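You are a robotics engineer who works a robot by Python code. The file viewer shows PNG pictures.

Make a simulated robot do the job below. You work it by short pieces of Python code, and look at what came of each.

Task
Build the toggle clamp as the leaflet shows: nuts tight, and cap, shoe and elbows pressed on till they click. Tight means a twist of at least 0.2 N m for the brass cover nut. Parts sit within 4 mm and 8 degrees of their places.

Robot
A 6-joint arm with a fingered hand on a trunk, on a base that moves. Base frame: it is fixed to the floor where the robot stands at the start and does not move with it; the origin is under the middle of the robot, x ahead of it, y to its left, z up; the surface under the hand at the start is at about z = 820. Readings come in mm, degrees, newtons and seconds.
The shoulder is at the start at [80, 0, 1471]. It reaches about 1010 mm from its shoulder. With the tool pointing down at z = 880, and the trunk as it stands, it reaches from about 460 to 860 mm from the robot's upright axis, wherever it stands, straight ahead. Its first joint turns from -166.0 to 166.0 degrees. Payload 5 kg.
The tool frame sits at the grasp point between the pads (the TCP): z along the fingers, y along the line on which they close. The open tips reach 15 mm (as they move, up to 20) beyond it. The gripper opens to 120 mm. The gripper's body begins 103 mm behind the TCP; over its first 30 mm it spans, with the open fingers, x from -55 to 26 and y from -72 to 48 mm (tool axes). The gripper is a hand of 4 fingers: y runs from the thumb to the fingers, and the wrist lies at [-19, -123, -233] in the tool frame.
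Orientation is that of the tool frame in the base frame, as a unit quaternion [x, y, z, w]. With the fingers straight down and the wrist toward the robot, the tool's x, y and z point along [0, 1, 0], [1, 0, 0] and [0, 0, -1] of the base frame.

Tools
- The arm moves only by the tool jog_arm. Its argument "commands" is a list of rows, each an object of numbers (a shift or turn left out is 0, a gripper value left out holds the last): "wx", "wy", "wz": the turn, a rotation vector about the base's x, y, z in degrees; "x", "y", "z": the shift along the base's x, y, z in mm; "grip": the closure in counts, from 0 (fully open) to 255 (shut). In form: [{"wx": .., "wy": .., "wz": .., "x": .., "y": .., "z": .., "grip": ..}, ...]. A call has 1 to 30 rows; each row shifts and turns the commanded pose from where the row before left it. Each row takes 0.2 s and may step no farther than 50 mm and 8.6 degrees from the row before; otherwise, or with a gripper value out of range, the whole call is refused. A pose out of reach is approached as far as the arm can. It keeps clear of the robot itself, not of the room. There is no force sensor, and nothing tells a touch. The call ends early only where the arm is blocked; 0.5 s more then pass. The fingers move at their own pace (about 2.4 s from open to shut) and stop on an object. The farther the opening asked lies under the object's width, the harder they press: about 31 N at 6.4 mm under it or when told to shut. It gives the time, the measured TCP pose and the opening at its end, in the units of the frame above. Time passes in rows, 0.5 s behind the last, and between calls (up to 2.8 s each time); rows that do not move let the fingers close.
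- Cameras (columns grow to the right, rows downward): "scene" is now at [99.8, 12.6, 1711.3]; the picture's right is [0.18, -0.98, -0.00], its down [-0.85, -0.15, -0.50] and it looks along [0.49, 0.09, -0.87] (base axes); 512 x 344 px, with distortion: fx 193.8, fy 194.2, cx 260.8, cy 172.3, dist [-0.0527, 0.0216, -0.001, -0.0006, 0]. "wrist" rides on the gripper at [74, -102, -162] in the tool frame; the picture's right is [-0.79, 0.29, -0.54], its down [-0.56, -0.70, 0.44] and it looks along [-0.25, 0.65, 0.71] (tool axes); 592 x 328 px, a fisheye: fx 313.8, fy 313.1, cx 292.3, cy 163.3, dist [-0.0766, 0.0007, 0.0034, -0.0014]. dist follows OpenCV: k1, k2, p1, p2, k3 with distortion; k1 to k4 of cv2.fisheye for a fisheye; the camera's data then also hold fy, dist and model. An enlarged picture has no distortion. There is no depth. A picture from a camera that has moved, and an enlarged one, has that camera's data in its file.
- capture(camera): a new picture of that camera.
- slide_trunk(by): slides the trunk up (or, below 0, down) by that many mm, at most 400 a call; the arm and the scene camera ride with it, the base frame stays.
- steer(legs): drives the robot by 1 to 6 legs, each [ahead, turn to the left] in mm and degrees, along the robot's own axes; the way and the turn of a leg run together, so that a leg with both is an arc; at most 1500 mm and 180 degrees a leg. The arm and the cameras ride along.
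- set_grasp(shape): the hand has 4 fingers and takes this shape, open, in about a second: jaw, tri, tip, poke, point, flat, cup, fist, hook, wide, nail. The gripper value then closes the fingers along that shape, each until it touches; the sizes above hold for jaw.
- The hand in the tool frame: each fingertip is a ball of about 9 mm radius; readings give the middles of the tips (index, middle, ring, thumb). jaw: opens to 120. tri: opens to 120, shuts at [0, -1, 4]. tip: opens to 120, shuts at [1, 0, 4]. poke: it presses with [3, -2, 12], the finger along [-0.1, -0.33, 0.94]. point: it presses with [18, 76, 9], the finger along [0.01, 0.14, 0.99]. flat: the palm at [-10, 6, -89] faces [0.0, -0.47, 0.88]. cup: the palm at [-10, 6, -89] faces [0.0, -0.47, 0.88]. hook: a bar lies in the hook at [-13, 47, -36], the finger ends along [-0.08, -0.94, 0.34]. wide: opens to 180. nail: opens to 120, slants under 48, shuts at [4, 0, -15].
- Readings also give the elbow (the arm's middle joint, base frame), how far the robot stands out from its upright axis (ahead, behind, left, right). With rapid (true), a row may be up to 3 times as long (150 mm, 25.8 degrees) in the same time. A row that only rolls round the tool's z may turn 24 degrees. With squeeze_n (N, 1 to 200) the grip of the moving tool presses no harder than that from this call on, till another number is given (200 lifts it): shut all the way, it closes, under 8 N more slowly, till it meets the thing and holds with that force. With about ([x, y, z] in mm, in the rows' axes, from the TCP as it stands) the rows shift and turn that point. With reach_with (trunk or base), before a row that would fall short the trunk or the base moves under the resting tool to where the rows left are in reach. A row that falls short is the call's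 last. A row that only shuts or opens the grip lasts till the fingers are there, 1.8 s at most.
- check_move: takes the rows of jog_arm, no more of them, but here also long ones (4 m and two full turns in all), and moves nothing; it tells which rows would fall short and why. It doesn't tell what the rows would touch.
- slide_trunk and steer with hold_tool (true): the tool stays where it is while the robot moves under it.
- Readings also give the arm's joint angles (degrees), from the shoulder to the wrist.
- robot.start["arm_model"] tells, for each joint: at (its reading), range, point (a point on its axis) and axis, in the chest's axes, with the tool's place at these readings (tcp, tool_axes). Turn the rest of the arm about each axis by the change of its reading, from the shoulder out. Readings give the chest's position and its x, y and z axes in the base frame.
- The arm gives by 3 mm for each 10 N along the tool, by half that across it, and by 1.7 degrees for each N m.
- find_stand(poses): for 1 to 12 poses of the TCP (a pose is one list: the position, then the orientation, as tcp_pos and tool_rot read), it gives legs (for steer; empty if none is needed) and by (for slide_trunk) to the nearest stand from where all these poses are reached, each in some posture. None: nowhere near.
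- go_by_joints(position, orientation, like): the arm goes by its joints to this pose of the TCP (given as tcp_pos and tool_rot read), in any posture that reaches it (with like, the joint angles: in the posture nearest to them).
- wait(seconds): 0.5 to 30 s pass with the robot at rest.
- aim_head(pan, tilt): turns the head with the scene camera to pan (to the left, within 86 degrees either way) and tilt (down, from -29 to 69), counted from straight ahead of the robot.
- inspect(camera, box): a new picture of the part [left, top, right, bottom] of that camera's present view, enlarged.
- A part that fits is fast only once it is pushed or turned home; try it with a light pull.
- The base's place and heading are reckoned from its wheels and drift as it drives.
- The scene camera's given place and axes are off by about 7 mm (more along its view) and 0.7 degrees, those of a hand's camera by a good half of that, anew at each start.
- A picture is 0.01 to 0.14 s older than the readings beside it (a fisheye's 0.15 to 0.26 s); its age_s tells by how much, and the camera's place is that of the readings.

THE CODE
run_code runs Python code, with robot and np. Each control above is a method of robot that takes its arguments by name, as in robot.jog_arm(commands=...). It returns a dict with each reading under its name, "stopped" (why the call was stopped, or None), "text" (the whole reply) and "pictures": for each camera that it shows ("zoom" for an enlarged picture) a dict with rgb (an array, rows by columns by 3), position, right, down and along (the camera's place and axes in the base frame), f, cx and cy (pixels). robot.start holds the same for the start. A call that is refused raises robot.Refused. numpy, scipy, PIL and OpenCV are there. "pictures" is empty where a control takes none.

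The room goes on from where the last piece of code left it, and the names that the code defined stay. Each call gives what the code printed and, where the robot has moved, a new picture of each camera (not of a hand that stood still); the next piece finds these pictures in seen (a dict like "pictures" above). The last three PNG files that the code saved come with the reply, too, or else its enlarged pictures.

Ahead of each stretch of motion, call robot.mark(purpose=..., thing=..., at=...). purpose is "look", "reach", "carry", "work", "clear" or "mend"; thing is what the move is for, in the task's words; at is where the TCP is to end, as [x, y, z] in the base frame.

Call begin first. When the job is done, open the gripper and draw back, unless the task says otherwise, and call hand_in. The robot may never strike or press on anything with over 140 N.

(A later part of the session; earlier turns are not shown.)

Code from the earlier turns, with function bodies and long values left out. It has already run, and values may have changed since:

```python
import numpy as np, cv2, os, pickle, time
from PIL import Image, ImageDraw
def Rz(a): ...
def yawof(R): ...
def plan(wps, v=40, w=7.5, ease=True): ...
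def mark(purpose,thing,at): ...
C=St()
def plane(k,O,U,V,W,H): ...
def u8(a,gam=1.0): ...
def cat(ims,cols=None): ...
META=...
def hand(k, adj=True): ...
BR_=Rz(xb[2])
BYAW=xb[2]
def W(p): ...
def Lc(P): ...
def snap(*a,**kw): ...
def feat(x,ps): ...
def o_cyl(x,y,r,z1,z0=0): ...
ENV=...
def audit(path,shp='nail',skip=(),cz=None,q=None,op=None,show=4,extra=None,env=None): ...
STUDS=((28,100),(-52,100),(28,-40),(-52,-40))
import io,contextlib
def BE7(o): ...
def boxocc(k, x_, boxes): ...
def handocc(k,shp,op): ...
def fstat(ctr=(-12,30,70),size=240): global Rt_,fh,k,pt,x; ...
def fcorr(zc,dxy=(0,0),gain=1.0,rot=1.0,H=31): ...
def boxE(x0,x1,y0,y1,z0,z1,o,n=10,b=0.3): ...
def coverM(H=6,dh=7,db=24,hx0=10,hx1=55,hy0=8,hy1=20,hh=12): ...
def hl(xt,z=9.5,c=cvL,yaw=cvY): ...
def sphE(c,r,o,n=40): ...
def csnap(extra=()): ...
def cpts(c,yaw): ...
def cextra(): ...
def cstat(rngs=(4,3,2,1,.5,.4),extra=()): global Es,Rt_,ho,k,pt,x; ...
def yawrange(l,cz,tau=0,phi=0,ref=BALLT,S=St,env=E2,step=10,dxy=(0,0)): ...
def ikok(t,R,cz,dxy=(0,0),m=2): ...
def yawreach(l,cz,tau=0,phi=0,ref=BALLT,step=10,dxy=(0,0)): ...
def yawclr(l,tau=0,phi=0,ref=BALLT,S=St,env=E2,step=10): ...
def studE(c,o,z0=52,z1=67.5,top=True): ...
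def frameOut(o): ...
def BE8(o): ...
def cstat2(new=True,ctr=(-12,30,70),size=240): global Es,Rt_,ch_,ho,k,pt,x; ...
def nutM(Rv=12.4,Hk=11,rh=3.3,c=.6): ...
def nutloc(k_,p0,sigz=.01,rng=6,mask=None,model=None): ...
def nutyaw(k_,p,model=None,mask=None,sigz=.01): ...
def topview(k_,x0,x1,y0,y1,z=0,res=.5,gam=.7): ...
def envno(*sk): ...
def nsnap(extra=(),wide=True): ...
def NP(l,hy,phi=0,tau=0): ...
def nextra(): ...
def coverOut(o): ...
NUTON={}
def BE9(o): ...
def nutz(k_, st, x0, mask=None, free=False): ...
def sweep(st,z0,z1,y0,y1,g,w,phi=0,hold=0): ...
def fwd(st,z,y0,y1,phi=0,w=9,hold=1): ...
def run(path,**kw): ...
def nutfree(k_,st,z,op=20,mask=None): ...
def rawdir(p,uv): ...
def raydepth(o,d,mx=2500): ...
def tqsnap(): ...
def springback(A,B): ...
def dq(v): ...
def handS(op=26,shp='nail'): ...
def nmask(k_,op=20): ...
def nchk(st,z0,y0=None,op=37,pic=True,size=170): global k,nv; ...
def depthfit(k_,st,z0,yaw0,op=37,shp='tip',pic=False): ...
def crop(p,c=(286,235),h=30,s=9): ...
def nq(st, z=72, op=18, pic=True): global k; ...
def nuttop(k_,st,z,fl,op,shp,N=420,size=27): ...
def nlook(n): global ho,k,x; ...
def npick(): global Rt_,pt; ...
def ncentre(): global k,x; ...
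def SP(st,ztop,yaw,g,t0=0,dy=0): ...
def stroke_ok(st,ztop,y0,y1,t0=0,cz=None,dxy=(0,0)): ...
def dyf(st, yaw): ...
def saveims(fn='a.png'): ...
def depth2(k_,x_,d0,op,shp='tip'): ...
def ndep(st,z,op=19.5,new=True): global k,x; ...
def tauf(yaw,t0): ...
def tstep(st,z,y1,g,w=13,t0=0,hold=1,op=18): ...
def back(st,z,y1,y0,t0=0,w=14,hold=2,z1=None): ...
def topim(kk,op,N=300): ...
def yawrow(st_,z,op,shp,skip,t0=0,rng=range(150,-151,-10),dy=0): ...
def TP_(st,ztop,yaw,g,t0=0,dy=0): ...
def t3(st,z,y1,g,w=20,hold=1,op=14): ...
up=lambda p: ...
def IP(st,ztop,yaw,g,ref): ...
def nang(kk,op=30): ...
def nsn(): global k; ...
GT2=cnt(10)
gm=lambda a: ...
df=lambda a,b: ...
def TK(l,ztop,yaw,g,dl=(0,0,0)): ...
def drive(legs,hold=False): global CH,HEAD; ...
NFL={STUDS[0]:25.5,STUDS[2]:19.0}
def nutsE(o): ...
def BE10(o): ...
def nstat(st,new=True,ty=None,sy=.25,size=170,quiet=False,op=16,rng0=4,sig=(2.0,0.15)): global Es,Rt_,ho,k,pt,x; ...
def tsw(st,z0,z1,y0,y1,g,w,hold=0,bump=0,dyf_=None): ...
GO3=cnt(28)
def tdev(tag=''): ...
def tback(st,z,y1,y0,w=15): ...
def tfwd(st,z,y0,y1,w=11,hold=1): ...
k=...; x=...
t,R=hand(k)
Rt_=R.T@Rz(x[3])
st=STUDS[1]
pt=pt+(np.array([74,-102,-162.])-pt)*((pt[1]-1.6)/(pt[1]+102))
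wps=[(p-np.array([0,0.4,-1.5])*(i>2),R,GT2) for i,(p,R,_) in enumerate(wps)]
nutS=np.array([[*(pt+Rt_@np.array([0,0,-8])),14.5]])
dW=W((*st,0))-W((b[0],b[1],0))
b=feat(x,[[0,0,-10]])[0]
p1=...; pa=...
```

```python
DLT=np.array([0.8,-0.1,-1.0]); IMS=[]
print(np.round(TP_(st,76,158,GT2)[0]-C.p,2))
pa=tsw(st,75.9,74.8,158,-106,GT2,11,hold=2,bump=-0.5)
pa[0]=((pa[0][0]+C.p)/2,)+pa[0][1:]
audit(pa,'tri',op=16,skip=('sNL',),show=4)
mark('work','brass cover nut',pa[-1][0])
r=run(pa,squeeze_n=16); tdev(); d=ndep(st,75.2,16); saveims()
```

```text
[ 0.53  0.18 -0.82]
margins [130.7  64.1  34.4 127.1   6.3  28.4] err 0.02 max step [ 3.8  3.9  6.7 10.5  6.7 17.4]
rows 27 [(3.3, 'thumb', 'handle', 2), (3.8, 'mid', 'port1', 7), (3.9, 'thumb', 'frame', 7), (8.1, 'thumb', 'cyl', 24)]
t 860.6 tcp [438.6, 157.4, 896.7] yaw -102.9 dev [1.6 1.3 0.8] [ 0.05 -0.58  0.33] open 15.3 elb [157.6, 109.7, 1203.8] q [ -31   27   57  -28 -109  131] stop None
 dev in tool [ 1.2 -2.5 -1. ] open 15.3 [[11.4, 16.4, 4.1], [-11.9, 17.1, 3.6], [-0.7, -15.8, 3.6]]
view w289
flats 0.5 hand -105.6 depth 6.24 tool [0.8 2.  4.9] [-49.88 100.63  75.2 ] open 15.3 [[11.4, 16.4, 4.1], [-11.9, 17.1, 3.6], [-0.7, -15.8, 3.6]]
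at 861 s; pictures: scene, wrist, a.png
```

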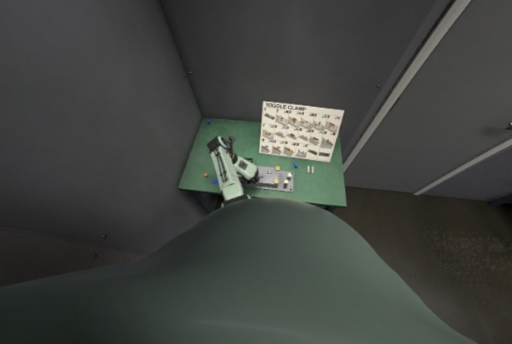

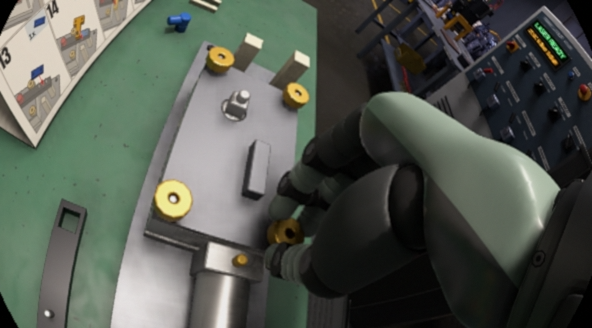

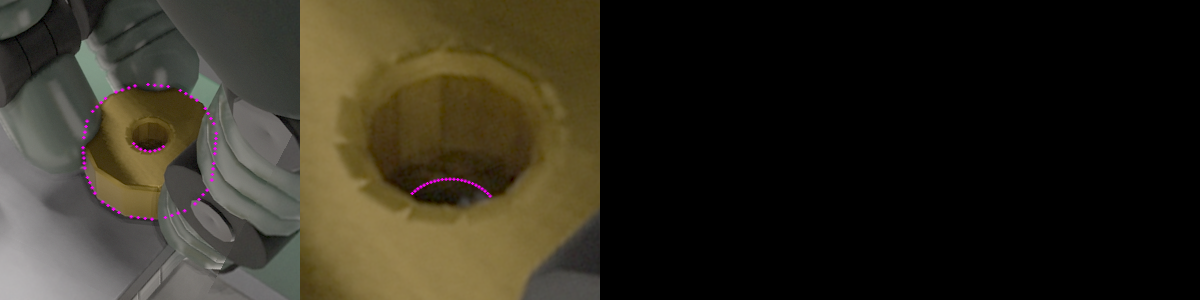

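```python
DLT=np.array([0.0,-0.5,-1.0]); IMS=[]
def tbackL(st,z,y1=-106,y0=158,zt=85.5):
    pa=[(C.p,C.R,GO3),TP_(st,z+(zt-z)*.4,y1+1,GO3),TP_(st,z+(zt-z)*.8,y1+6,GO3),TP_(st,zt,y1+14,GO3)]
    pa+=[TP_(st,zt,y,GO3) for y in np.linspace(y1+14,y0-14,17)[1:]]
    return pa+[TP_(st,z+(zt-z)*.8,y0-6,GO3),TP_(st,z+(zt-z)*.35,y0-1,GO3),TP_(st,z,y0,GO3),TP_(st,z,y0,GO3)]
z=75.3
audit(tbackL(st,73.5),'tri',op=27,skip=('sNL',),show=4)
for i in range(2):
    r=run(tbackL(st,z+1.7)); 
    if i==0: tdev('free'); d=ndep(st,z,27)
    r=run(tfwd(st,z+1.7,158,-106,hold=1)); tdev(); z-=264/360; d=ndep(st,z,15)
saveims()
```

```text
margins [130.9  64.   30.4 126.9   5.7  23.4] err 0.02 max step [ 5.   5.1  8.3 13.5  8.9 22.5]
rows 24 [(2.3, 'thumb', 'frame', 22), (3.7, 'thumb', 'handle', 18), (7.4, 'thumb', 'port1', 0), (8.1, 'thumb', 'cyl', 0)]
t 866.7 tcp [439.5, 154.7, 897.8] yaw 161.2 dev [-0.3 -0.2 -0.3] [-0.35 -0.11  0.38] open 28.0 elb [254.8, 65.1, 1265.6] q [ -13   40   33   19 -105 -148] stop None
free dev in tool [-0.5  0.4  0.1] open 28.0 [[11.0, 21.9, 4.4], [-12.3, 21.7, 4.1], [-0.2, -23.8, 1.5]]
view w290
flats 0.6 hand 158.4 depth 6.16 tool [1.9 1.4 5.4] [-51.4   99.64  75.3 ] open 28.0 [[11.0, 21.9, 4.4], [-12.3, 21.7, 4.1], [-0.2, -23.8, 1.5]]
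t 872.9 tcp [436.8, 156.7, 896.4] yaw -103.0 dev [-1.   0.2 -0.9] [-0.15 -0.33  0.22] open 17.0 elb [157.3, 113.2, 1205.1] q [ -31   27   57  -28 -109  131] stop None
 dev in tool [-1.1 -0.8  0.7] open 17.0 [[11.8, 17.0, 5.2], [-10.8, 14.7, 3.7], [0.8, -17.4, 2.2]]
view w291
flats 6.9 hand -105.7 depth 5.43 tool [2.7 1.3 4.6] [-49.75  99.9   74.57] open 17.0 [[11.8, 17.0, 5.2], [-10.8, 14.7, 3.7], [0.8, -17.4, 2.2]]
t 879.0 tcp [439.3, 155.0, 896.2] yaw 161.4 dev [-0.5  0.1 -1.1] [-0.6  -0.15  0.54] open 27.3 elb [256.6, 64.0, 1263.5] q [ -13   40   33   19 -105 -148] stop None
t 885.4 tcp [436.8, 155.7, 895.9] yaw -103.0 dev [-1.  -0.8 -0.7] [ 0.09 -0.24  0.22] open 16.0 elb [157.0, 109.8, 1204.6] q [ -31   27   57  -28 -109  130] stop None
 dev in tool [-0.9  0.2  0.5] open 16.0 [[11.5, 15.5, 5.3], [-11.9, 13.6, 3.9], [1.3, -17.3, 3.1]]
view w292
flats 8.6 hand -105.8 depth 4.70 tool [1.5 1.6 6.1] [-50.92  99.2   73.83] open 16.0 [[11.5, 15.5, 5.3], [-11.9, 13.6, 3.9], [1.3, -17.3, 3.1]]
at 885 s; pictures: scene, wrist, a.png
```

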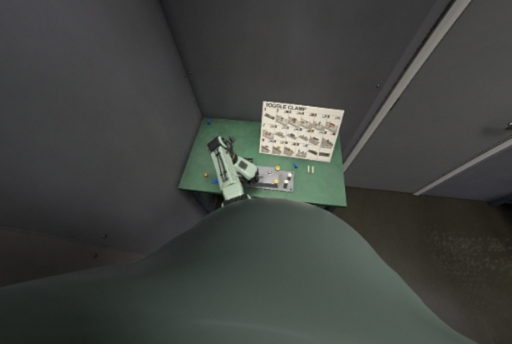

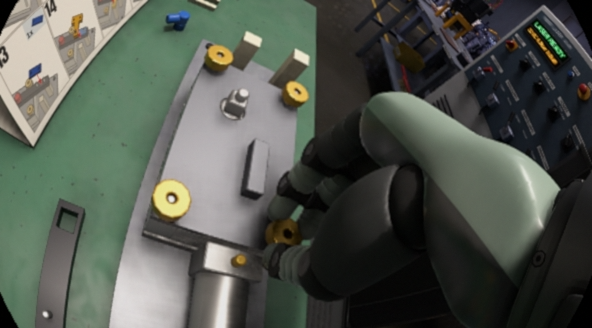

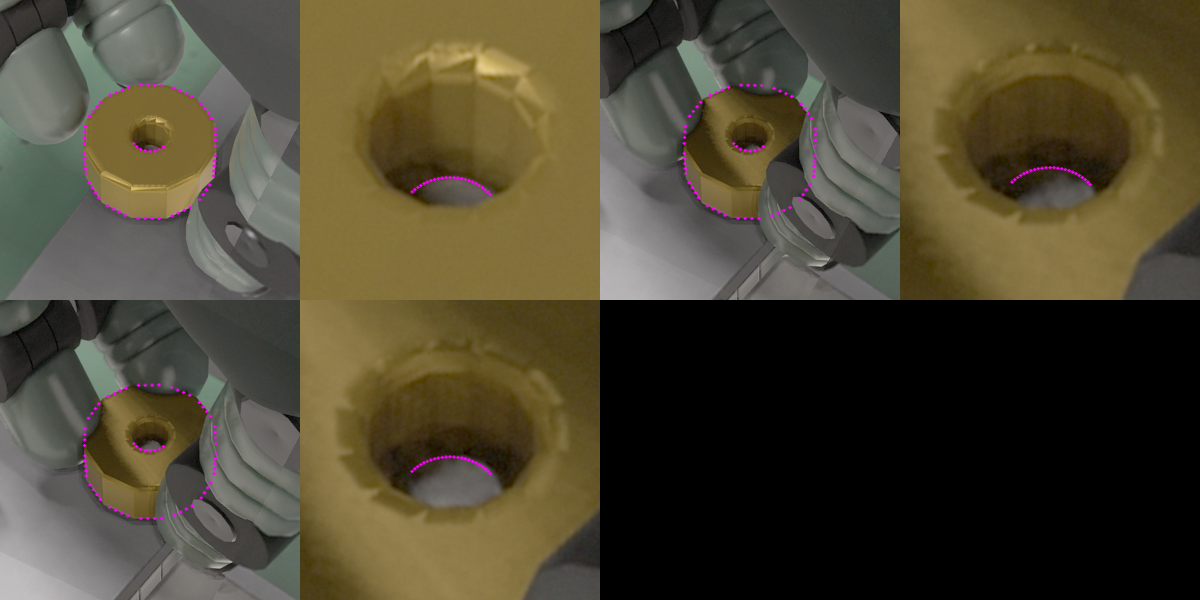

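```python
IMS=[]; z=73.9
print(stroke_ok(st,74,163,-125,0))
for i in range(2):
    y1=round(yawof(C.R)-BYAW)
    r=run(tbackL(st,z+2.2,y1,162),quiet=True); 
    r=run(tfwd(st,z+2.2,162,-112,hold=1)); tdev(); z-=274/360; d=ndep(st,z,15)
saveims()
```

```text
q2min -2 q3 28..96 q5min -110.4 q6 -153..148 err 0.0
t 897.8 tcp [438.1, 156.0, 894.7] yaw -108.9 dev [ 0.1 -0.5 -1.7] [-0.23 -0.66  0.32] open 12.3 elb [169.9, 114.2, 1214.7] q [ -30   29   54  -26 -110  136] stop None
 dev in tool [ 0.1 -0.4  1.5] open 12.3 [[11.9, 14.1, 5.7], [-11.2, 14.0, 4.1], [-1.3, -15.2, 2.4]]
view w293
flats 6.7 hand -111.7 depth 3.90 tool [1.6 1.7 5.8] [-49.83  99.94  73.14] open 12.3 [[11.9, 14.1, 5.7], [-11.2, 14.0, 4.1], [-1.3, -15.2, 2.4]]
t 910.7 tcp [437.3, 157.1, 894.9] yaw -108.6 dev [-0.7  0.6 -0.8] [-0.3  -0.41  0.54] open 13.0 elb [171.6, 116.1, 1214.9] q [ -30   29   53  -25 -109  136] stop None
 dev in tool [-1.  -1.1  0.6] open 13.0 [[12.5, 14.8, 5.3], [-12.6, 13.9, 3.7], [-0.6, -15.0, 3.4]]
view w294
flats 4.6 hand -111.5 depth 3.10 tool [1.9 2.1 6.3] [-50.42  99.63  72.38] open 13.0 [[12.5, 14.8, 5.3], [-12.6, 13.9, 3.7], [-0.6, -15.0, 3.4]]
at 911 s; pictures: scene, wrist, a.png
```

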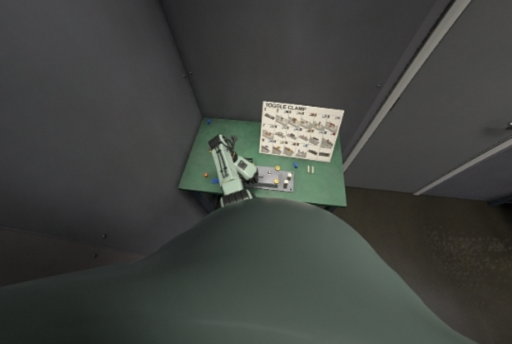

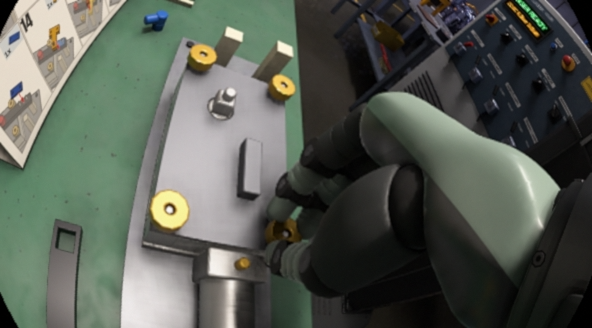

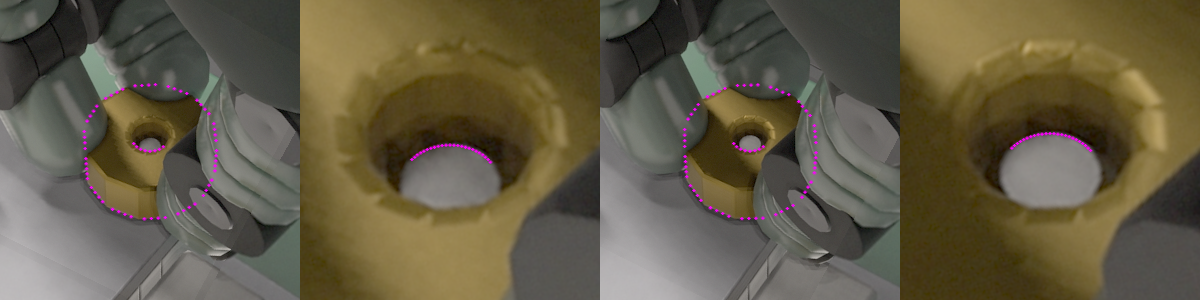

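```python
IMS=[]; TP=[]; z=72.3
r=run(tbackL(st,z+2.3,-112,162),quiet=True)
r=run(tfwd(st,z+2.3,162,-10,w=10,hold=1),squeeze_n=200); tdev(); d=ndep(st,71.8,14); TP.append(topim(k,14))
for y in (-26,-42,-58):
    t3(st,74.2,y,GT2,w=8,hold=0,op=14); tdev()
saveims(); cat(TP).save('b.png')
```

```text
t 922.9 tcp [434.5, 153.3, 894.6] yaw -7.0 dev [-1.9 -0.9 -0.6] [ 0.32 -0.02  0.22] open 12.9 elb [-3.6, 13.5, 1141.2] q [-24  -1  95 -20 -62  35] stop None
 dev in tool [-0.3 -1.8  0.4] open 12.9 [[12.2, 16.7, 5.4], [-10.5, 15.3, 4.6], [0.6, -17.5, 3.2]]
view w295
flats 12.4 hand -9.7 depth 2.69 tool [2.3 1.6 6.3] [-51.22 100.82  71.8 ] open 12.9 [[12.2, 16.7, 5.4], [-10.5, 15.3, 4.6], [0.6, -17.5, 3.2]]
t 926.3 tcp [434.3, 155.7, 894.6] yaw -23.0 dev [-2.   1.  -0.7] [ 0.48 -0.1   0.19] open 12.3 elb [14.4, 20.4, 1143.5] q [-28   1  92 -29 -71  55] stop None
view w296
flats 29.9 hand -25.7 depth 2.66 tool [1.6 2.3 6.6] [-50.66 100.99  71.7 ] open 12.3 [[11.4, 14.9, 5.3], [-11.9, 14.0, 4.4], [-0.8, -12.6, 1.6]]
 dev in tool [ 0.9 -2.4  0.5] open 12.3 [[11.4, 14.9, 5.3], [-11.9, 14.0, 4.4], [-0.8, -12.6, 1.6]]
t 930.6 tcp [435.8, 155.8, 895.8] yaw -38.7 dev [-0.6  0.6  0.5] [ 0.3  -0.37  0.52] open 12.3 elb [33.4, 37.8, 1151.2] q [-31   5  88 -35 -80  72] stop None
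view w297
flats 15.7 hand -41.5 depth 2.60 tool [0.9 2.4 7.4] [-49.43 100.6   71.7 ] open 12.3 [[11.7, 14.1, 3.7], [-11.9, 14.0, 4.4], [-1.4, -13.8, 2.5]]
 dev in tool [ 0.8 -1.3 -0.7] open 12.3 [[11.7, 14.1, 3.7], [-11.9, 14.0, 4.4], [-1.4, -13.8, 2.5]]
t 931.5 tcp [435.6, 155.1, 895.3] yaw -55.0 dev [-1.  -0.6 -0. ] [ 0.51 -0.08  0.21] open 11.6 elb [60.3, 57.1, 1154.5] q [-33  10  82 -37 -90  87] stop None
view w298
flats 29.2 hand -57.7 depth 2.63 tool [1.4 1.5 6.7] [-50.19 100.44  71.7 ] open 11.6 [[11.2, 14.8, 4.1], [-11.9, 14.0, 4.4], [-1.5, -13.9, 3.0]]
 dev in tool [-0.6 -0.7 -0.2] open 11.6 [[11.2, 14.8, 4.1], [-11.9, 14.0, 4.4], [-1.5, -13.9, 3.0]]
at 932 s; pictures: scene, wrist, a.png, b.png
```

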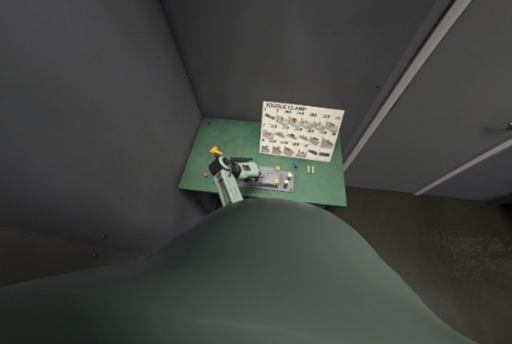

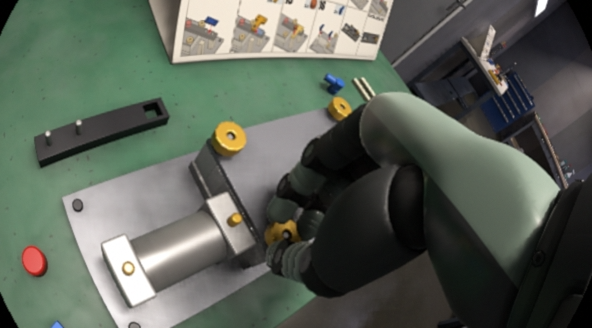

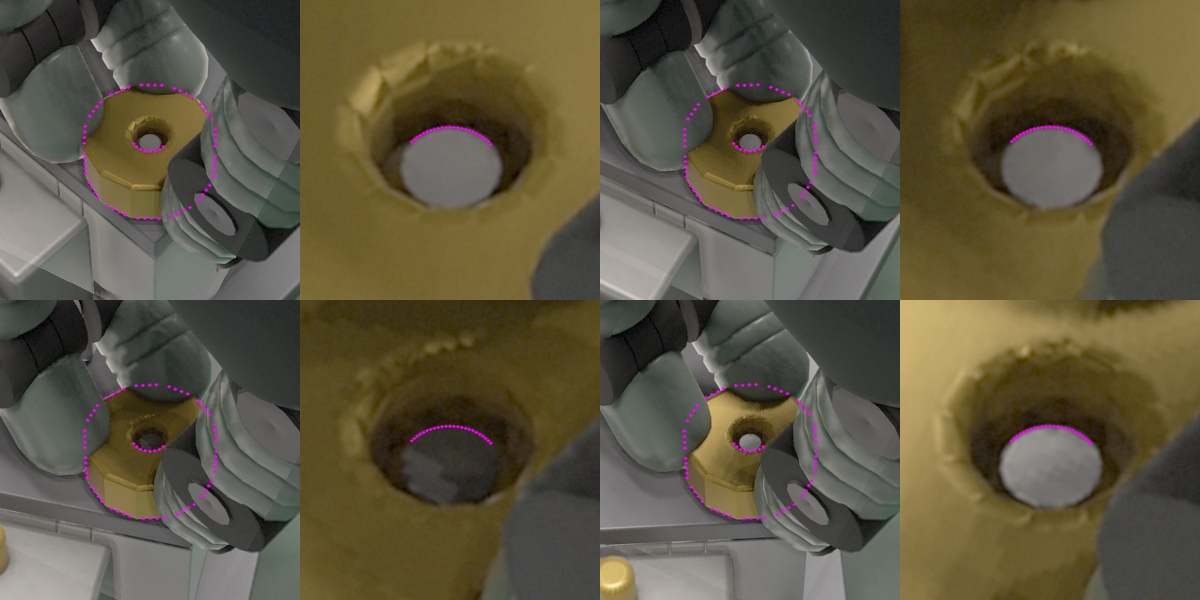

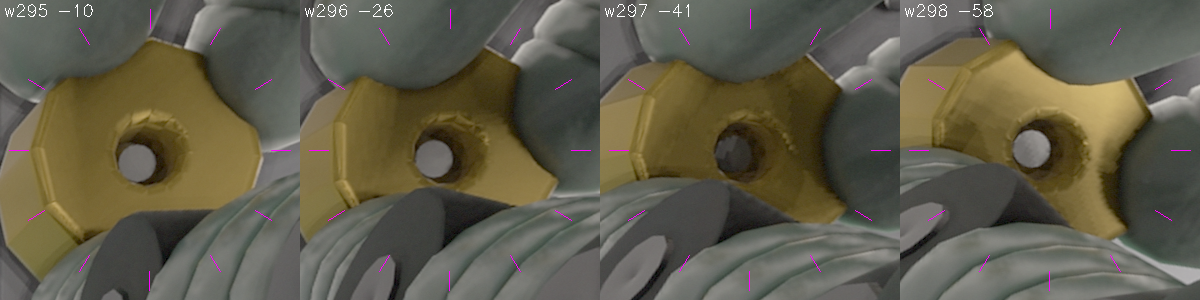

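```python
IMS=[]; TP=[]
for y in (-74,-90,-106):
    t3(st,73.2,y,GT2,w=8,hold=0,op=14); tdev()
saveims(); cat(TP).save('b.png')
```

```text
t 932.4 tcp [436.5, 155.5, 895.4] yaw -70.8 dev [-0.4 -0.5  1.1] [ 0.17 -0.32  0.41] open 11.8 elb [92.4, 79.2, 1171.9] q [-33  16  74 -36 -98 102] stop None
view w299
flats 18.5 hand -73.7 depth 2.53 tool [1.1 1.5 6.9] [-49.91  99.72  71.7 ] open 11.8 [[10.7, 12.2, 3.8], [-12.1, 13.8, 4.4], [-1.8, -15.6, 3.0]]
 dev in tool [-0.2 -0.4 -1.3] open 11.8 [[10.7, 12.2, 3.8], [-12.1, 13.8, 4.4], [-1.8, -15.6, 3.0]]
t 933.3 tcp [437.9, 155.7, 895.6] yaw -86.6 dev [ 0.6 -0.6  1.3] [ 0.01 -0.46  0.62] open 11.9 elb [122.5, 98.3, 1184.2] q [ -32   21   66  -33 -104  116] stop None
view w300
flats 5.2 hand -89.4 depth 2.45 tool [0.2 2.3 7.6] [-50.33  98.64  71.7 ] open 11.9 [[10.7, 12.2, 3.8], [-12.1, 13.8, 4.4], [-1.8, -15.6, 3.0]]
 dev in tool [ 0.7 -0.2 -1.5] open 11.9 [[10.7, 12.2, 3.8], [-12.1, 13.8, 4.4], [-1.8, -15.6, 3.0]]
t 934.2 tcp [438.6, 155.9, 894.7] yaw -102.9 dev [ 0.8 -0.6  0.4] [-0.18 -0.56  0.33] open 11.0 elb [158.1, 110.1, 1204.6] q [ -31   27   57  -28 -108  131] stop None
view w301
flats 24.1 hand -105.6 depth 2.64 tool [0.5 1.7 6.5] [-50.29 100.09  71.7 ] open 11.0 [[12.0, 13.3, 3.9], [-11.6, 15.4, 5.2], [-1.8, -15.6, 3.0]]
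 dev in tool [ 0.8 -0.4 -0.6] open 11.0 [[12.0, 13.3, 3.9], [-11.6, 15.4, 5.2], [-1.8, -15.6, 3.0]]
at 934 s; pictures: scene, wrist, a.png, b.png
```

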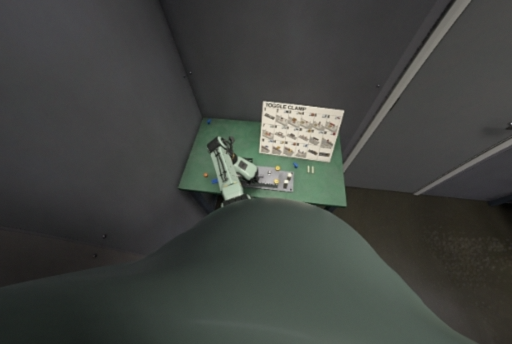

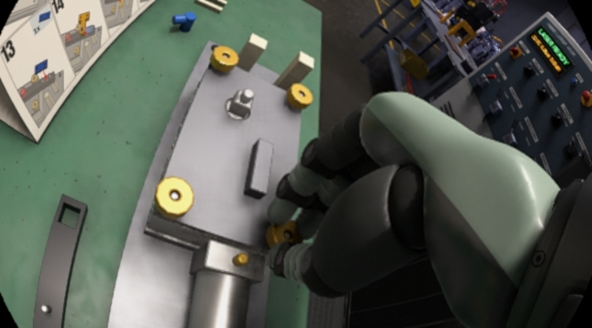

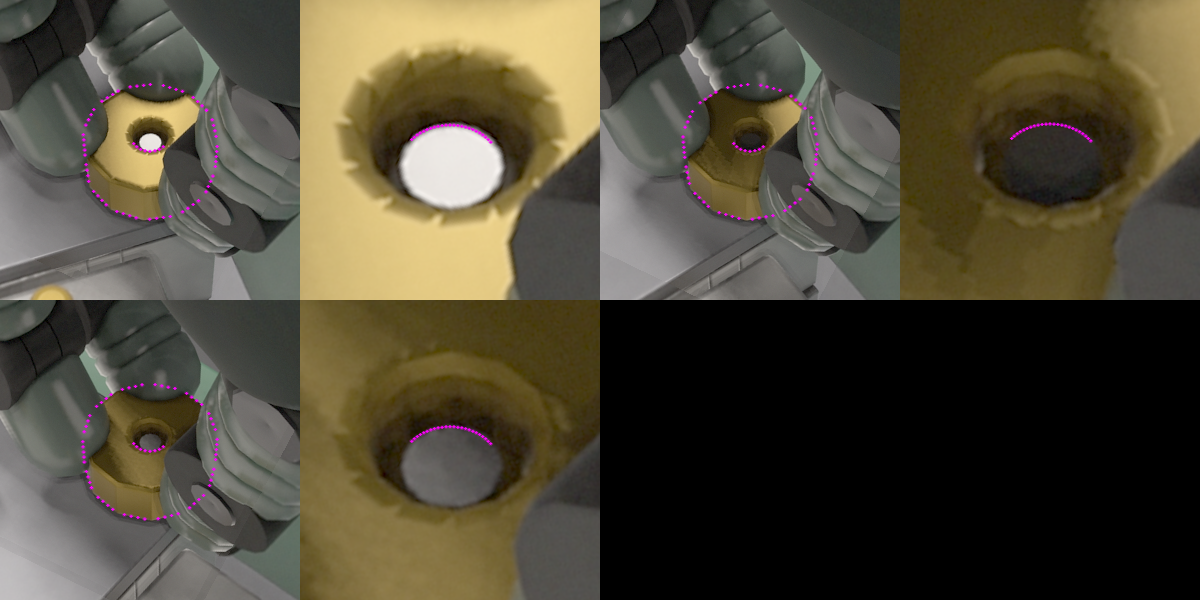

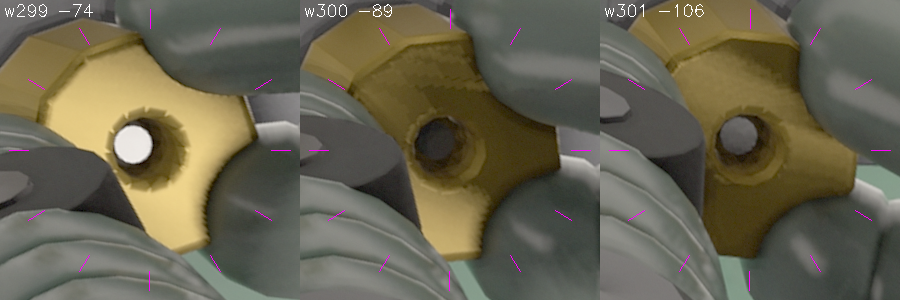

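```python
IMS=[]; TP=[]
def tbackL(st,z,y1=-106,y0=158,zt=85.5):
    n=int(np.ceil((y0-y1-28)/15))
    pa=[(C.p,C.R,GO3),TP_(st,z+(zt-z)*.4,y1+1,GO3),TP_(st,z+(zt-z)*.8,y1+6,GO3),TP_(st,zt,y1+14,GO3)]
    pa+=[TP_(st,zt,y,GO3) for y in np.linspace(y1+14,y0-14,n+1)[1:]]
    return pa+[TP_(st,z+(zt-z)*.8,y0-6,GO3),TP_(st,z+(zt-z)*.35,y0-1,GO3),TP_(st,z,y0,GO3),TP_(st,z,y0,GO3)]
r=run(tbackL(st,73.5,-106,101)); tdev('free'); d=ndep(st,71.7,27); TP.append(topim(k,27))
r=run([(C.p,C.R,GT2)]*2); tdev('grip')
for y in (85,69,53):
    t3(st,73.5,y,GT2,w=8,hold=0,op=14); tdev()
saveims(); cat(TP).save('b.png')
```

```text
t 939.8 tcp [438.9, 151.4, 894.8] yaw 103.9 dev [-0.2 -2.   0.2] [-0.07  0.57  0.08] open 27.2 elb [156.7, 15.6, 1185.3] q [  -4   21   65   36  -93 -100] stop None
free dev in tool [ 0.4 -1.1 -0.4] open 27.2 [[10.8, 22.5, 3.4], [-11.2, 22.8, 4.7], [0.1, -24.0, 4.1]]
view w302
flats 26.6 hand 101.2 depth 2.74 tool [1.7 1.6 6. ] [-51.89  99.61  71.7 ] open 27.2 [[10.8, 22.5, 3.4], [-11.2, 22.8, 4.7], [0.1, -24.0, 4.1]]
t 941.3 tcp [439.0, 152.1, 892.6] yaw 103.8 dev [-0.1 -1.3 -2. ] [ 0.06  0.47 -0.03] open 14.4 elb [156.7, 15.6, 1185.3] q [  -4   21   65   36  -93 -100] stop None
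grip dev in tool [ 0.1 -0.5  1.8] open 14.4 [[10.5, 16.1, 4.6], [-11.7, 14.2, 4.0], [1.1, -16.2, 3.5]]
t 942.2 tcp [437.9, 152.2, 892.2] yaw 88.3 dev [-0.8 -0.9 -2.4] [-0.1   0.69  0.47] open 14.3 elb [114.1, 8.5, 1166.6] q [ -4  16  74  37 -87 -86] stop None
view w303
flats 24.2 hand 85.4 depth 2.60 tool [1.  1.2 4.6] [-51.2   99.74  71.7 ] open 14.3 [[11.7, 14.7, 3.7], [-12.0, 15.4, 4.1], [-3.0, -17.0, 2.5]]
 dev in tool [ 0.7 -0.1  2.2] open 14.3 [[11.7, 14.7, 3.7], [-12.0, 15.4, 4.1], [-3.0, -17.0, 2.5]]
t 943.1 tcp [436.3, 153.1, 892.8] yaw 72.6 dev [-2.   0.1 -1.8] [0.47 0.74 0.81] open 13.4 elb [82.2, 4.4, 1157.1] q [ -4  10  81  35 -79 -72] stop None
view w304
flats 18.2 hand 69.8 depth 2.57 tool [-0.2  1.3  5. ] [-51.58 100.3   71.7 ] open 13.4 [[12.4, 13.6, 4.1], [-12.2, 17.0, 5.0], [-5.3, -16.0, 1.9]]
 dev in tool [2.1 0.3 1.6] open 13.4 [[12.4, 13.6, 4.1], [-12.2, 17.0, 5.0], [-5.3, -16.0, 1.9]]
t 943.9 tcp [436.0, 153.6, 893.2] yaw 57.1 dev [-1.8  0.6 -1.4] [0.24 0.4  1.3 ] open 13.3 elb [47.5, 10.4, 1148.4] q [ -5   6  87  30 -71 -56] stop None
view w305
flats 6.5 hand 54.2 depth 2.50 tool [-0.3  1.3  5.2] [-51.34 101.02  71.7 ] open 13.3 [[12.4, 13.6, 4.1], [-12.2, 17.0, 5.0], [-3.3, -18.1, 2.5]]
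 dev in tool [2.2 0.2 1.2] open 13.3 [[12.4, 13.6, 4.1], [-12.2, 17.0, 5.0], [-3.3, -18.1, 2.5]]
at 944 s; pictures: scene, wrist, a.png, b.png
```

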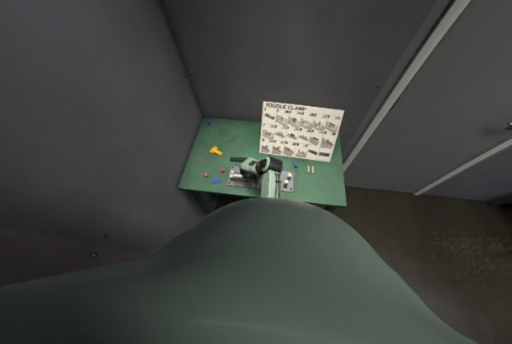

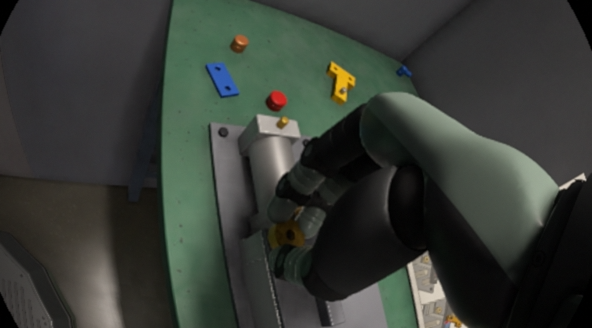

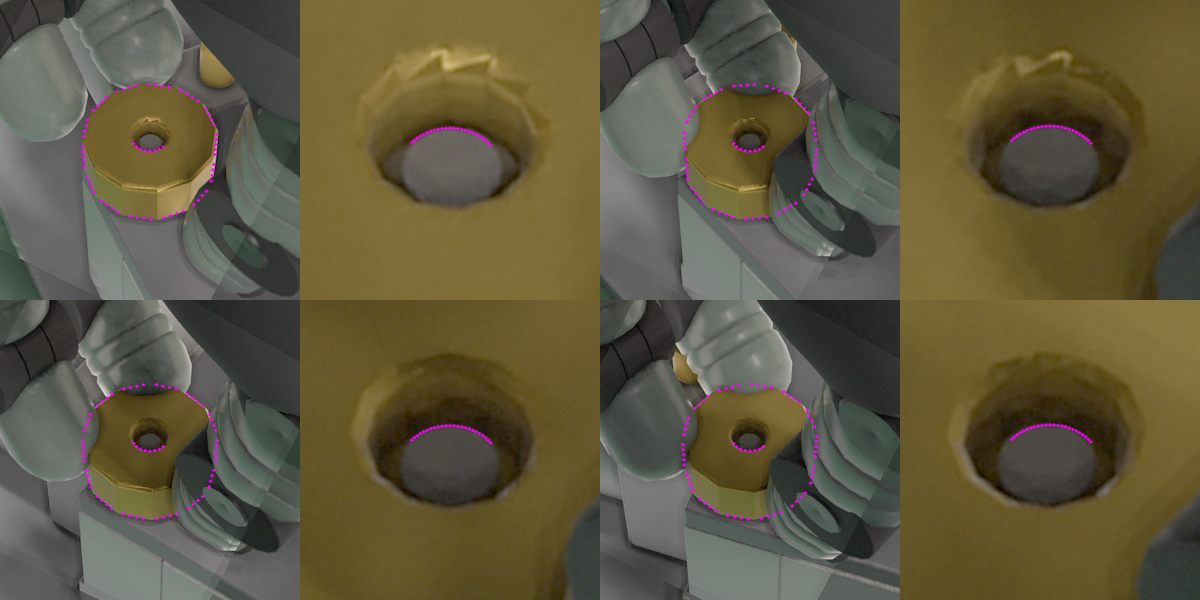

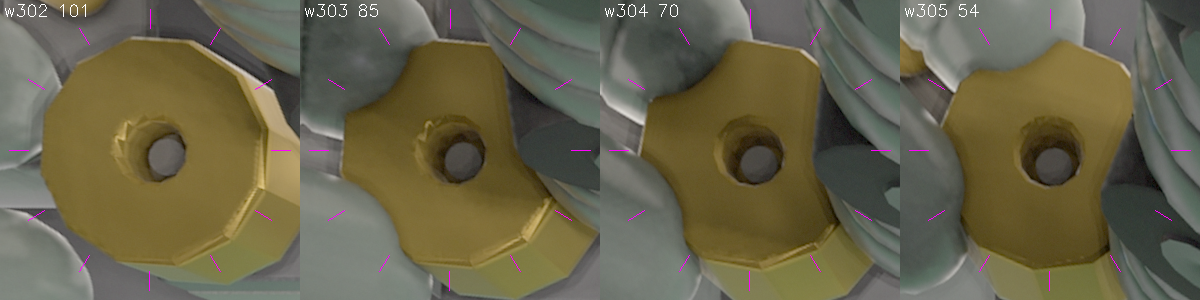

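```python
IMS=[]; TP=[]
t3(st,73.5,40,GT2,w=7,hold=1,op=14); tdev()
r=run([(C.p,C.R,GO3)]*2); tdev('free')
pa=[TP_(st,z_,y_,GO3) for z_,y_ in ((77,40),(84,40),(94,38),(104,34),(110,30))]; pa+=[pa[-1]]*2
mark('clear','brass cover nut',pa[-1][0])
r=run(pa); ENV['nutNL']=o_cyl(-52,100,12.5,71.8)
k=snap([(W((*c,66)),45) for c in STUDS]+[(W((98,180,8)),170),(W((98,124,8)),50),(W((98,220,15)),70),(W((8,271,5)),45),(W((-55,293,2)),70),(W((-30,357,5)),45),(W((140,345,5)),80),(W((-26,121,58)),50),(W((-26,206,58)),50),(W((-12,30,56)),200)])
for s_ in STUDS:
    st=s_
    try: d=ndep(st,71.7,27,new=False); TP.append(topim(k,27))
    except Exception as e: print(s_,e)
cat(TP).save('b.png')
```

```text
t 944.7 tcp [439.0, 150.6, 894.4] yaw 43.2 dev [ 1.6 -2.5 -0.2] [ 0.52 -0.23  0.41] open 13.0 elb [23.5, 2.5, 1145.9] q [ -7   2  91  24 -64 -41] stop None
view w306
flats 3.4 hand 40.5 depth 2.47 tool [5.5 1.  6.7] [-51.87 101.03  71.7 ] open 13.0 [[12.8, 17.8, 4.6], [-12.0, 10.6, 2.7], [-1.0, -17.1, 2.8]]
 dev in tool [-2.4  0.1  0. ] open 13.0 [[12.8, 17.8, 4.6], [-12.0, 10.6, 2.7], [-1.0, -17.1, 2.8]]
t 946.4 tcp [436.0, 153.5, 893.4] yaw 43.3 dev [-1.4  0.4 -1.2] [0.56 0.13 0.52] open 27.5 elb [20.7, 9.4, 1143.7] q [ -8   2  91  23 -64 -40] stop None
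free dev in tool [ 1.8 -0.1  1. ] open 27.5 [[12.9, 22.6, 3.8], [-11.4, 22.5, 4.7], [-0.2, -24.2, 3.9]]
t 948.5 tcp [435.9, 152.9, 930.1] yaw 33.3 dev [-1.2 -0.4 -1. ] [0.11 0.2  0.47] open 27.4 elb [8.3, 5.8, 1141.6] q [-10   0 100  15 -66 -25] stop None
view w307
(28, 100) tuple index out of range
flats 7.8 hand 30.6 depth 2.80 tool [ 2.3  0.8 41.7] [-52.21 101.43  71.7 ] open 27.4 [[12.9, 22.6, 3.8], [-10.5, 22.5, 4.0], [-0.2, -24.2, 3.9]]
flats 1.7 hand 30.6 depth 2.81 tool [-157.8   -1.4   41.1] [ 27.36 -37.51  71.7 ] open 27.4 [[12.9, 22.6, 3.8], [-10.5, 22.5, 4.0], [-0.2, -24.2, 3.9]]
flats 12.7 hand 30.6 depth -0.09 tool [-117.7  -69.9   41.2] [-52.05 -37.74  71.7 ] open 27.4 [[12.9, 22.6, 3.8], [-10.5, 22.5, 4.0], [-0.2, -24.2, 3.9]]
at 949 s; pictures: scene, wrist, b.png
```

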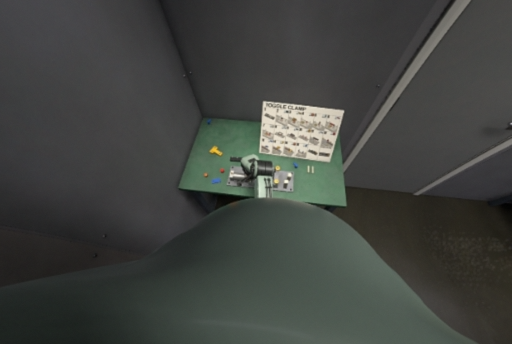

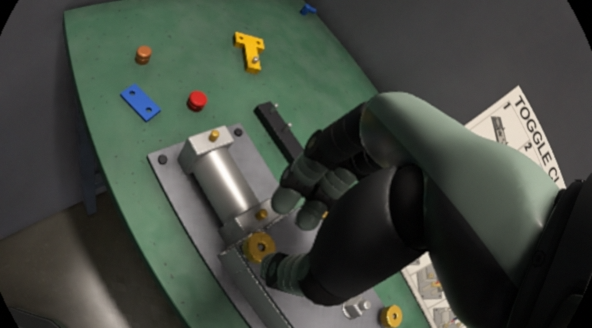

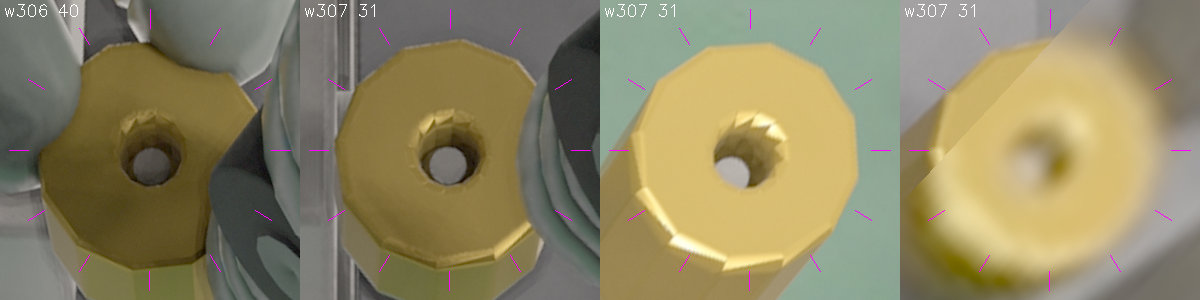

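```python
NUTON[STUDS[1]]=71.7; NFL[STUDS[1]]=7.8
def nflat(kk,c,N=200):
    with contextlib.redirect_stdout(io.StringIO()):
        x_,xt,E=nutloc(kk,W((*c,71.7)),rng=5); x_,xt,E=nutyaw(kk,x_[:3])
    res=32/N; ex=BR_@np.array([0,-1,0.]); ey=BR_@np.array([-1,0,0.])
    im,_=plane(kk,x_[:3]-(ex+ey)*res*(N-1)/2,ex*res,ey*res,N,N); im=u8(im,.6).copy()
    tt=META[kk].get('r',META[kk])['t']; f_=(x_[3]-BYAW-15)%30
    cv2.putText(im,'%s t%.0f f%.1f'%(kk,tt,f_),(3,14),0,.45,(255,0,255),1)
    for a in range(0,360,30):
        u=np.array([-np.sin(np.radians(a)),-np.cos(np.radians(a))]); cv2.line(im,tuple((N/2+u*13/res).astype(int)),tuple((N/2+u*15/res).astype(int)),(255,0,255),1)
    return f_,im
rows=[]
for c,ks in ((STUDS[2],('w260','w264','w269','w277','w282','w286','w293','w301','w307')),(STUDS[0],('w260','w264','w274','w277','w286','w289','w293','w298','w301')),(STUDS[3],('w283','w286','w288','w289','w292','w294','w299','w301','w307'))):
    ims=[]
    for kk in ks:
        try: ims.append(nflat(kk,c)[1])
        except Exception as e: ims.append(np.zeros((200,200,3),np.uint8))
    rows.append(np.hstack(ims))
Image.fromarray(np.vstack(rows)).save('a.png')
```

```text
at 949 s; pictures: a.png
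```

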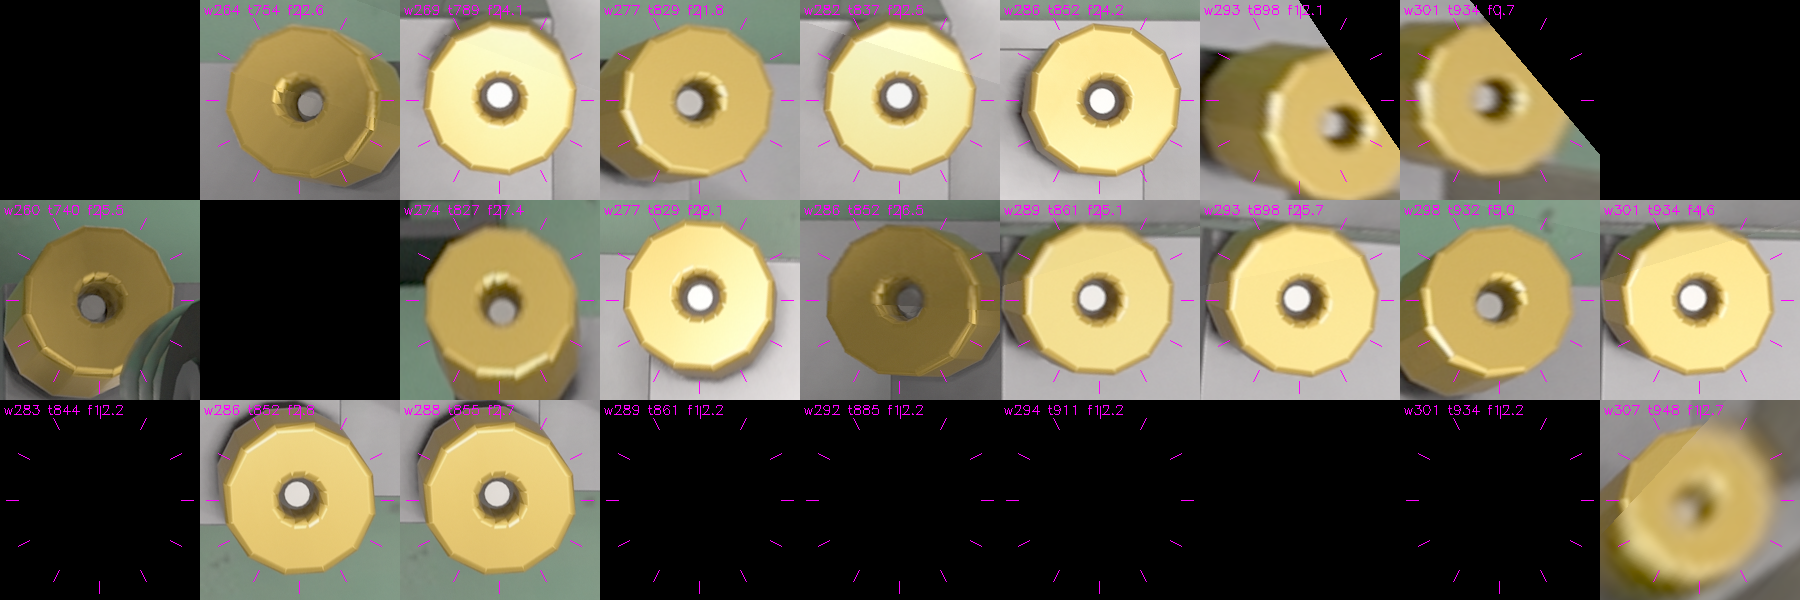

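```python
IMS=[]; TP=[]
def tgo(st0,st,y0,y1,zc=73.9,zt=104,v=22):
    mid=(np.array(st0)+np.array(st))/2
    wps=[TP_(mid,zt+4,(y0+y1)/2,GO3),TP_(st,zt-8,y1-(y1-y0)*.1,GO3)]
    pa=plan(wps,v,7.5)[:-1]+[TP_(st,z_,y_,GO3) for z_,y_ in ((zt-9,y1-(y1-y0)*.08),(86,y1),(79,y1),(zc+1,y1),(zc,y1))]; return pa+[pa[-1]]*2
st=STUDS[3]; DLT=np.array([0.0,0.2,-1.0])
pa=tgo(STUDS[1],st,30,40)
audit(pa,'tri',op=27,skip=('sNR','nutNR'),show=3)
mark('reach','brass cover nut',pa[-1][0])
r=run(pa); tdev('free'); d=ndep(st,71.7,27); TP.append(topim(k,27))
```

```text
margins [151.8  65.9  46.9 132.9  39.6 113.1] err 0.00 max step [3.2 0.8 1.8 2.6 1.6 4.7]
rows 15 [(3.2, 'mid', 'frame', 12), (16.3, 'thumb', 'postN', 11), (20.3, 'mid', 'crank', 5)]
t 951.6 tcp [442.5, 10.4, 893.1] yaw 43.2 dev [-1.8 -2.2 -1.9] [0.39 0.33 0.41] open 27.4 elb [30.9, -16.1, 1149.4] q [ 12   4  89  31 -73 -59] stop None
free dev in tool [ 0.1 -2.2  1.7] open 27.4 [[12.9, 22.6, 3.8], [-10.5, 22.5, 4.0], [-0.2, -24.2, 3.9]]
view w308
flats 12.0 hand 40.4 depth 2.77 tool [2.1 3.3 5.7] [-51.2  -39.52  71.7 ] open 27.4 [[12.9, 22.6, 3.8], [-10.5, 22.5, 4.0], [-0.2, -24.2, 3.9]]
at 952 s; pictures: scene, wrist, 4102_zoom.png, 4103_zoom.png, 4104_zoom.png
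```

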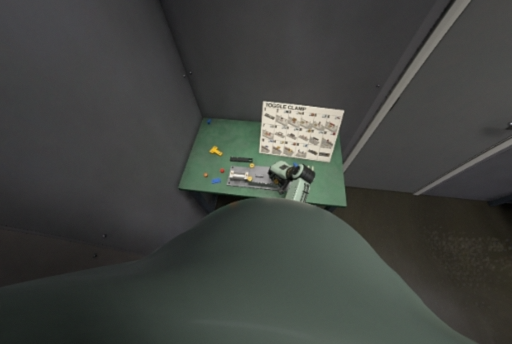

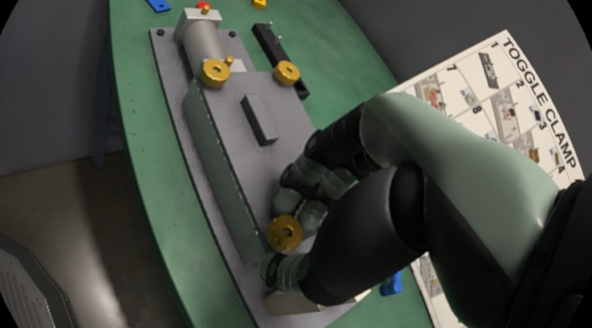

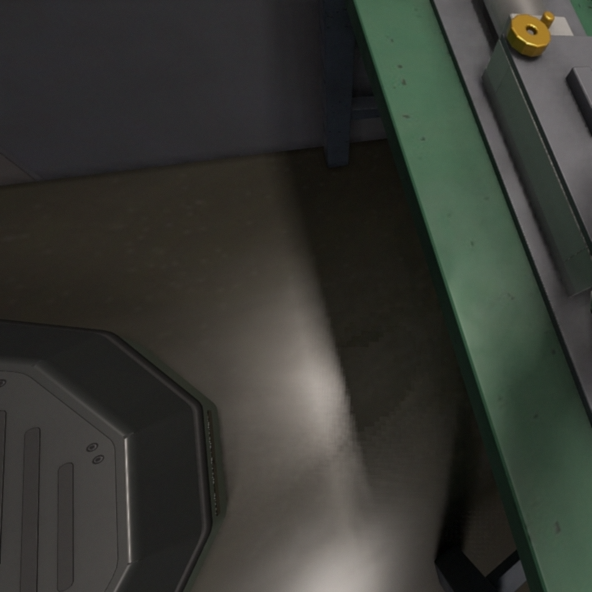

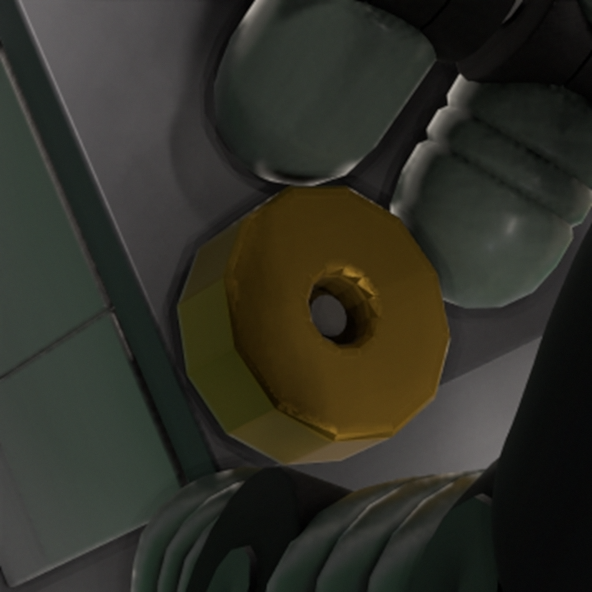

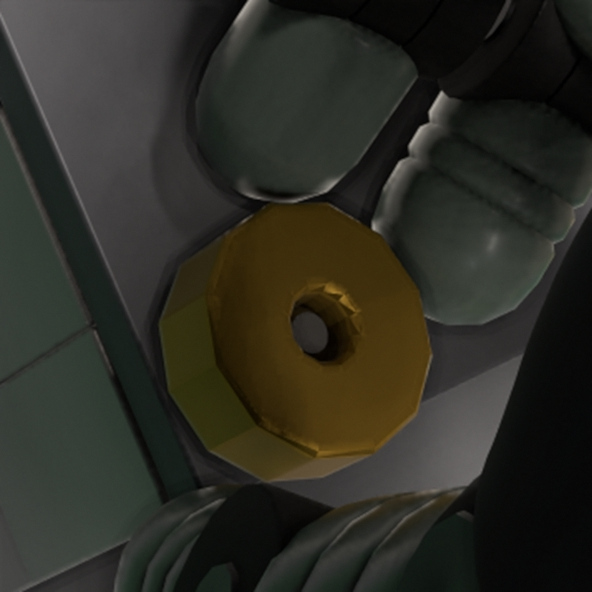

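```python
def snug(st,zc,ys,dl=(0,0,0)):
    mark('work','brass cover nut',C.p)
    y0=yawof(C.R)-BYAW
    r=run([TP_(st,zc,y0,GO3),TP_(st,zc,y0,GT2),TP_(st,zc,y0,GT2)],squeeze_n=200); tdev('grip')
    for y in ys: t3(st,zc,y,GT2,w=8,hold=0,op=14); tdev()
DLT=np.array([-0.6,-0.5,-1.0])
snug(st,74.2,(16,-8))
saveims(); cat(TP).save('b.png')
```

```text
t 953.3 tcp [442.6, 10.6, 893.2] yaw 43.1 dev [-2.3 -2.7 -2.1] [0.29 0.37 0.26] open 16.2 elb [30.9, -16.1, 1149.4] q [ 12   4  89  31 -73 -59] stop None
grip dev in tool [ 0.1 -2.9  1.9] open 16.2 [[11.7, 18.5, 3.7], [-11.7, 16.5, 3.7], [-0.6, -16.4, 2.6]]
t 954.4 tcp [441.5, 13.4, 893.3] yaw 19.1 dev [-2.8 -0.3 -2. ] [0.36 0.31 0.24] open 13.7 elb [-5.4, -4.1, 1143.7] q [  7  -2  96  18 -61 -30] stop None
view w309
flats 10.9 hand 16.2 depth 2.54 tool [1.4 2.5 5.3] [-50.82 -39.08  71.7 ] open 13.7 [[12.3, 14.5, 4.0], [-12.5, 15.6, 4.5], [-3.6, -15.0, 2.0]]
 dev in tool [ 1.4 -2.4  1.8] open 13.7 [[12.3, 14.5, 4.0], [-12.5, 15.6, 4.5], [-3.6, -15.0, 2.0]]
t 955.5 tcp [442.6, 15.7, 894.0] yaw -4.4 dev [-1.3  1.3 -1.3] [0.25 0.07 0.81] open 15.2 elb [-24.0, 1.1, 1142.8] q [ -1  -4  98  -3 -57   6] stop None
view w310
flats 28.7 hand -7.2 depth 2.52 tool [0.3 2.1 5.7] [-49.96 -38.35  71.7 ] open 15.2 [[10.3, 14.5, 3.3], [-12.5, 16.8, 4.1], [-3.9, -16.5, 2.6]]
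 dev in tool [ 2.  -1.4  1.1] open 15.2 [[10.3, 14.5, 3.3], [-12.5, 16.8, 4.1], [-3.9, -16.5, 2.6]]
at 955 s; pictures: scene, wrist, a.png, b.png
```

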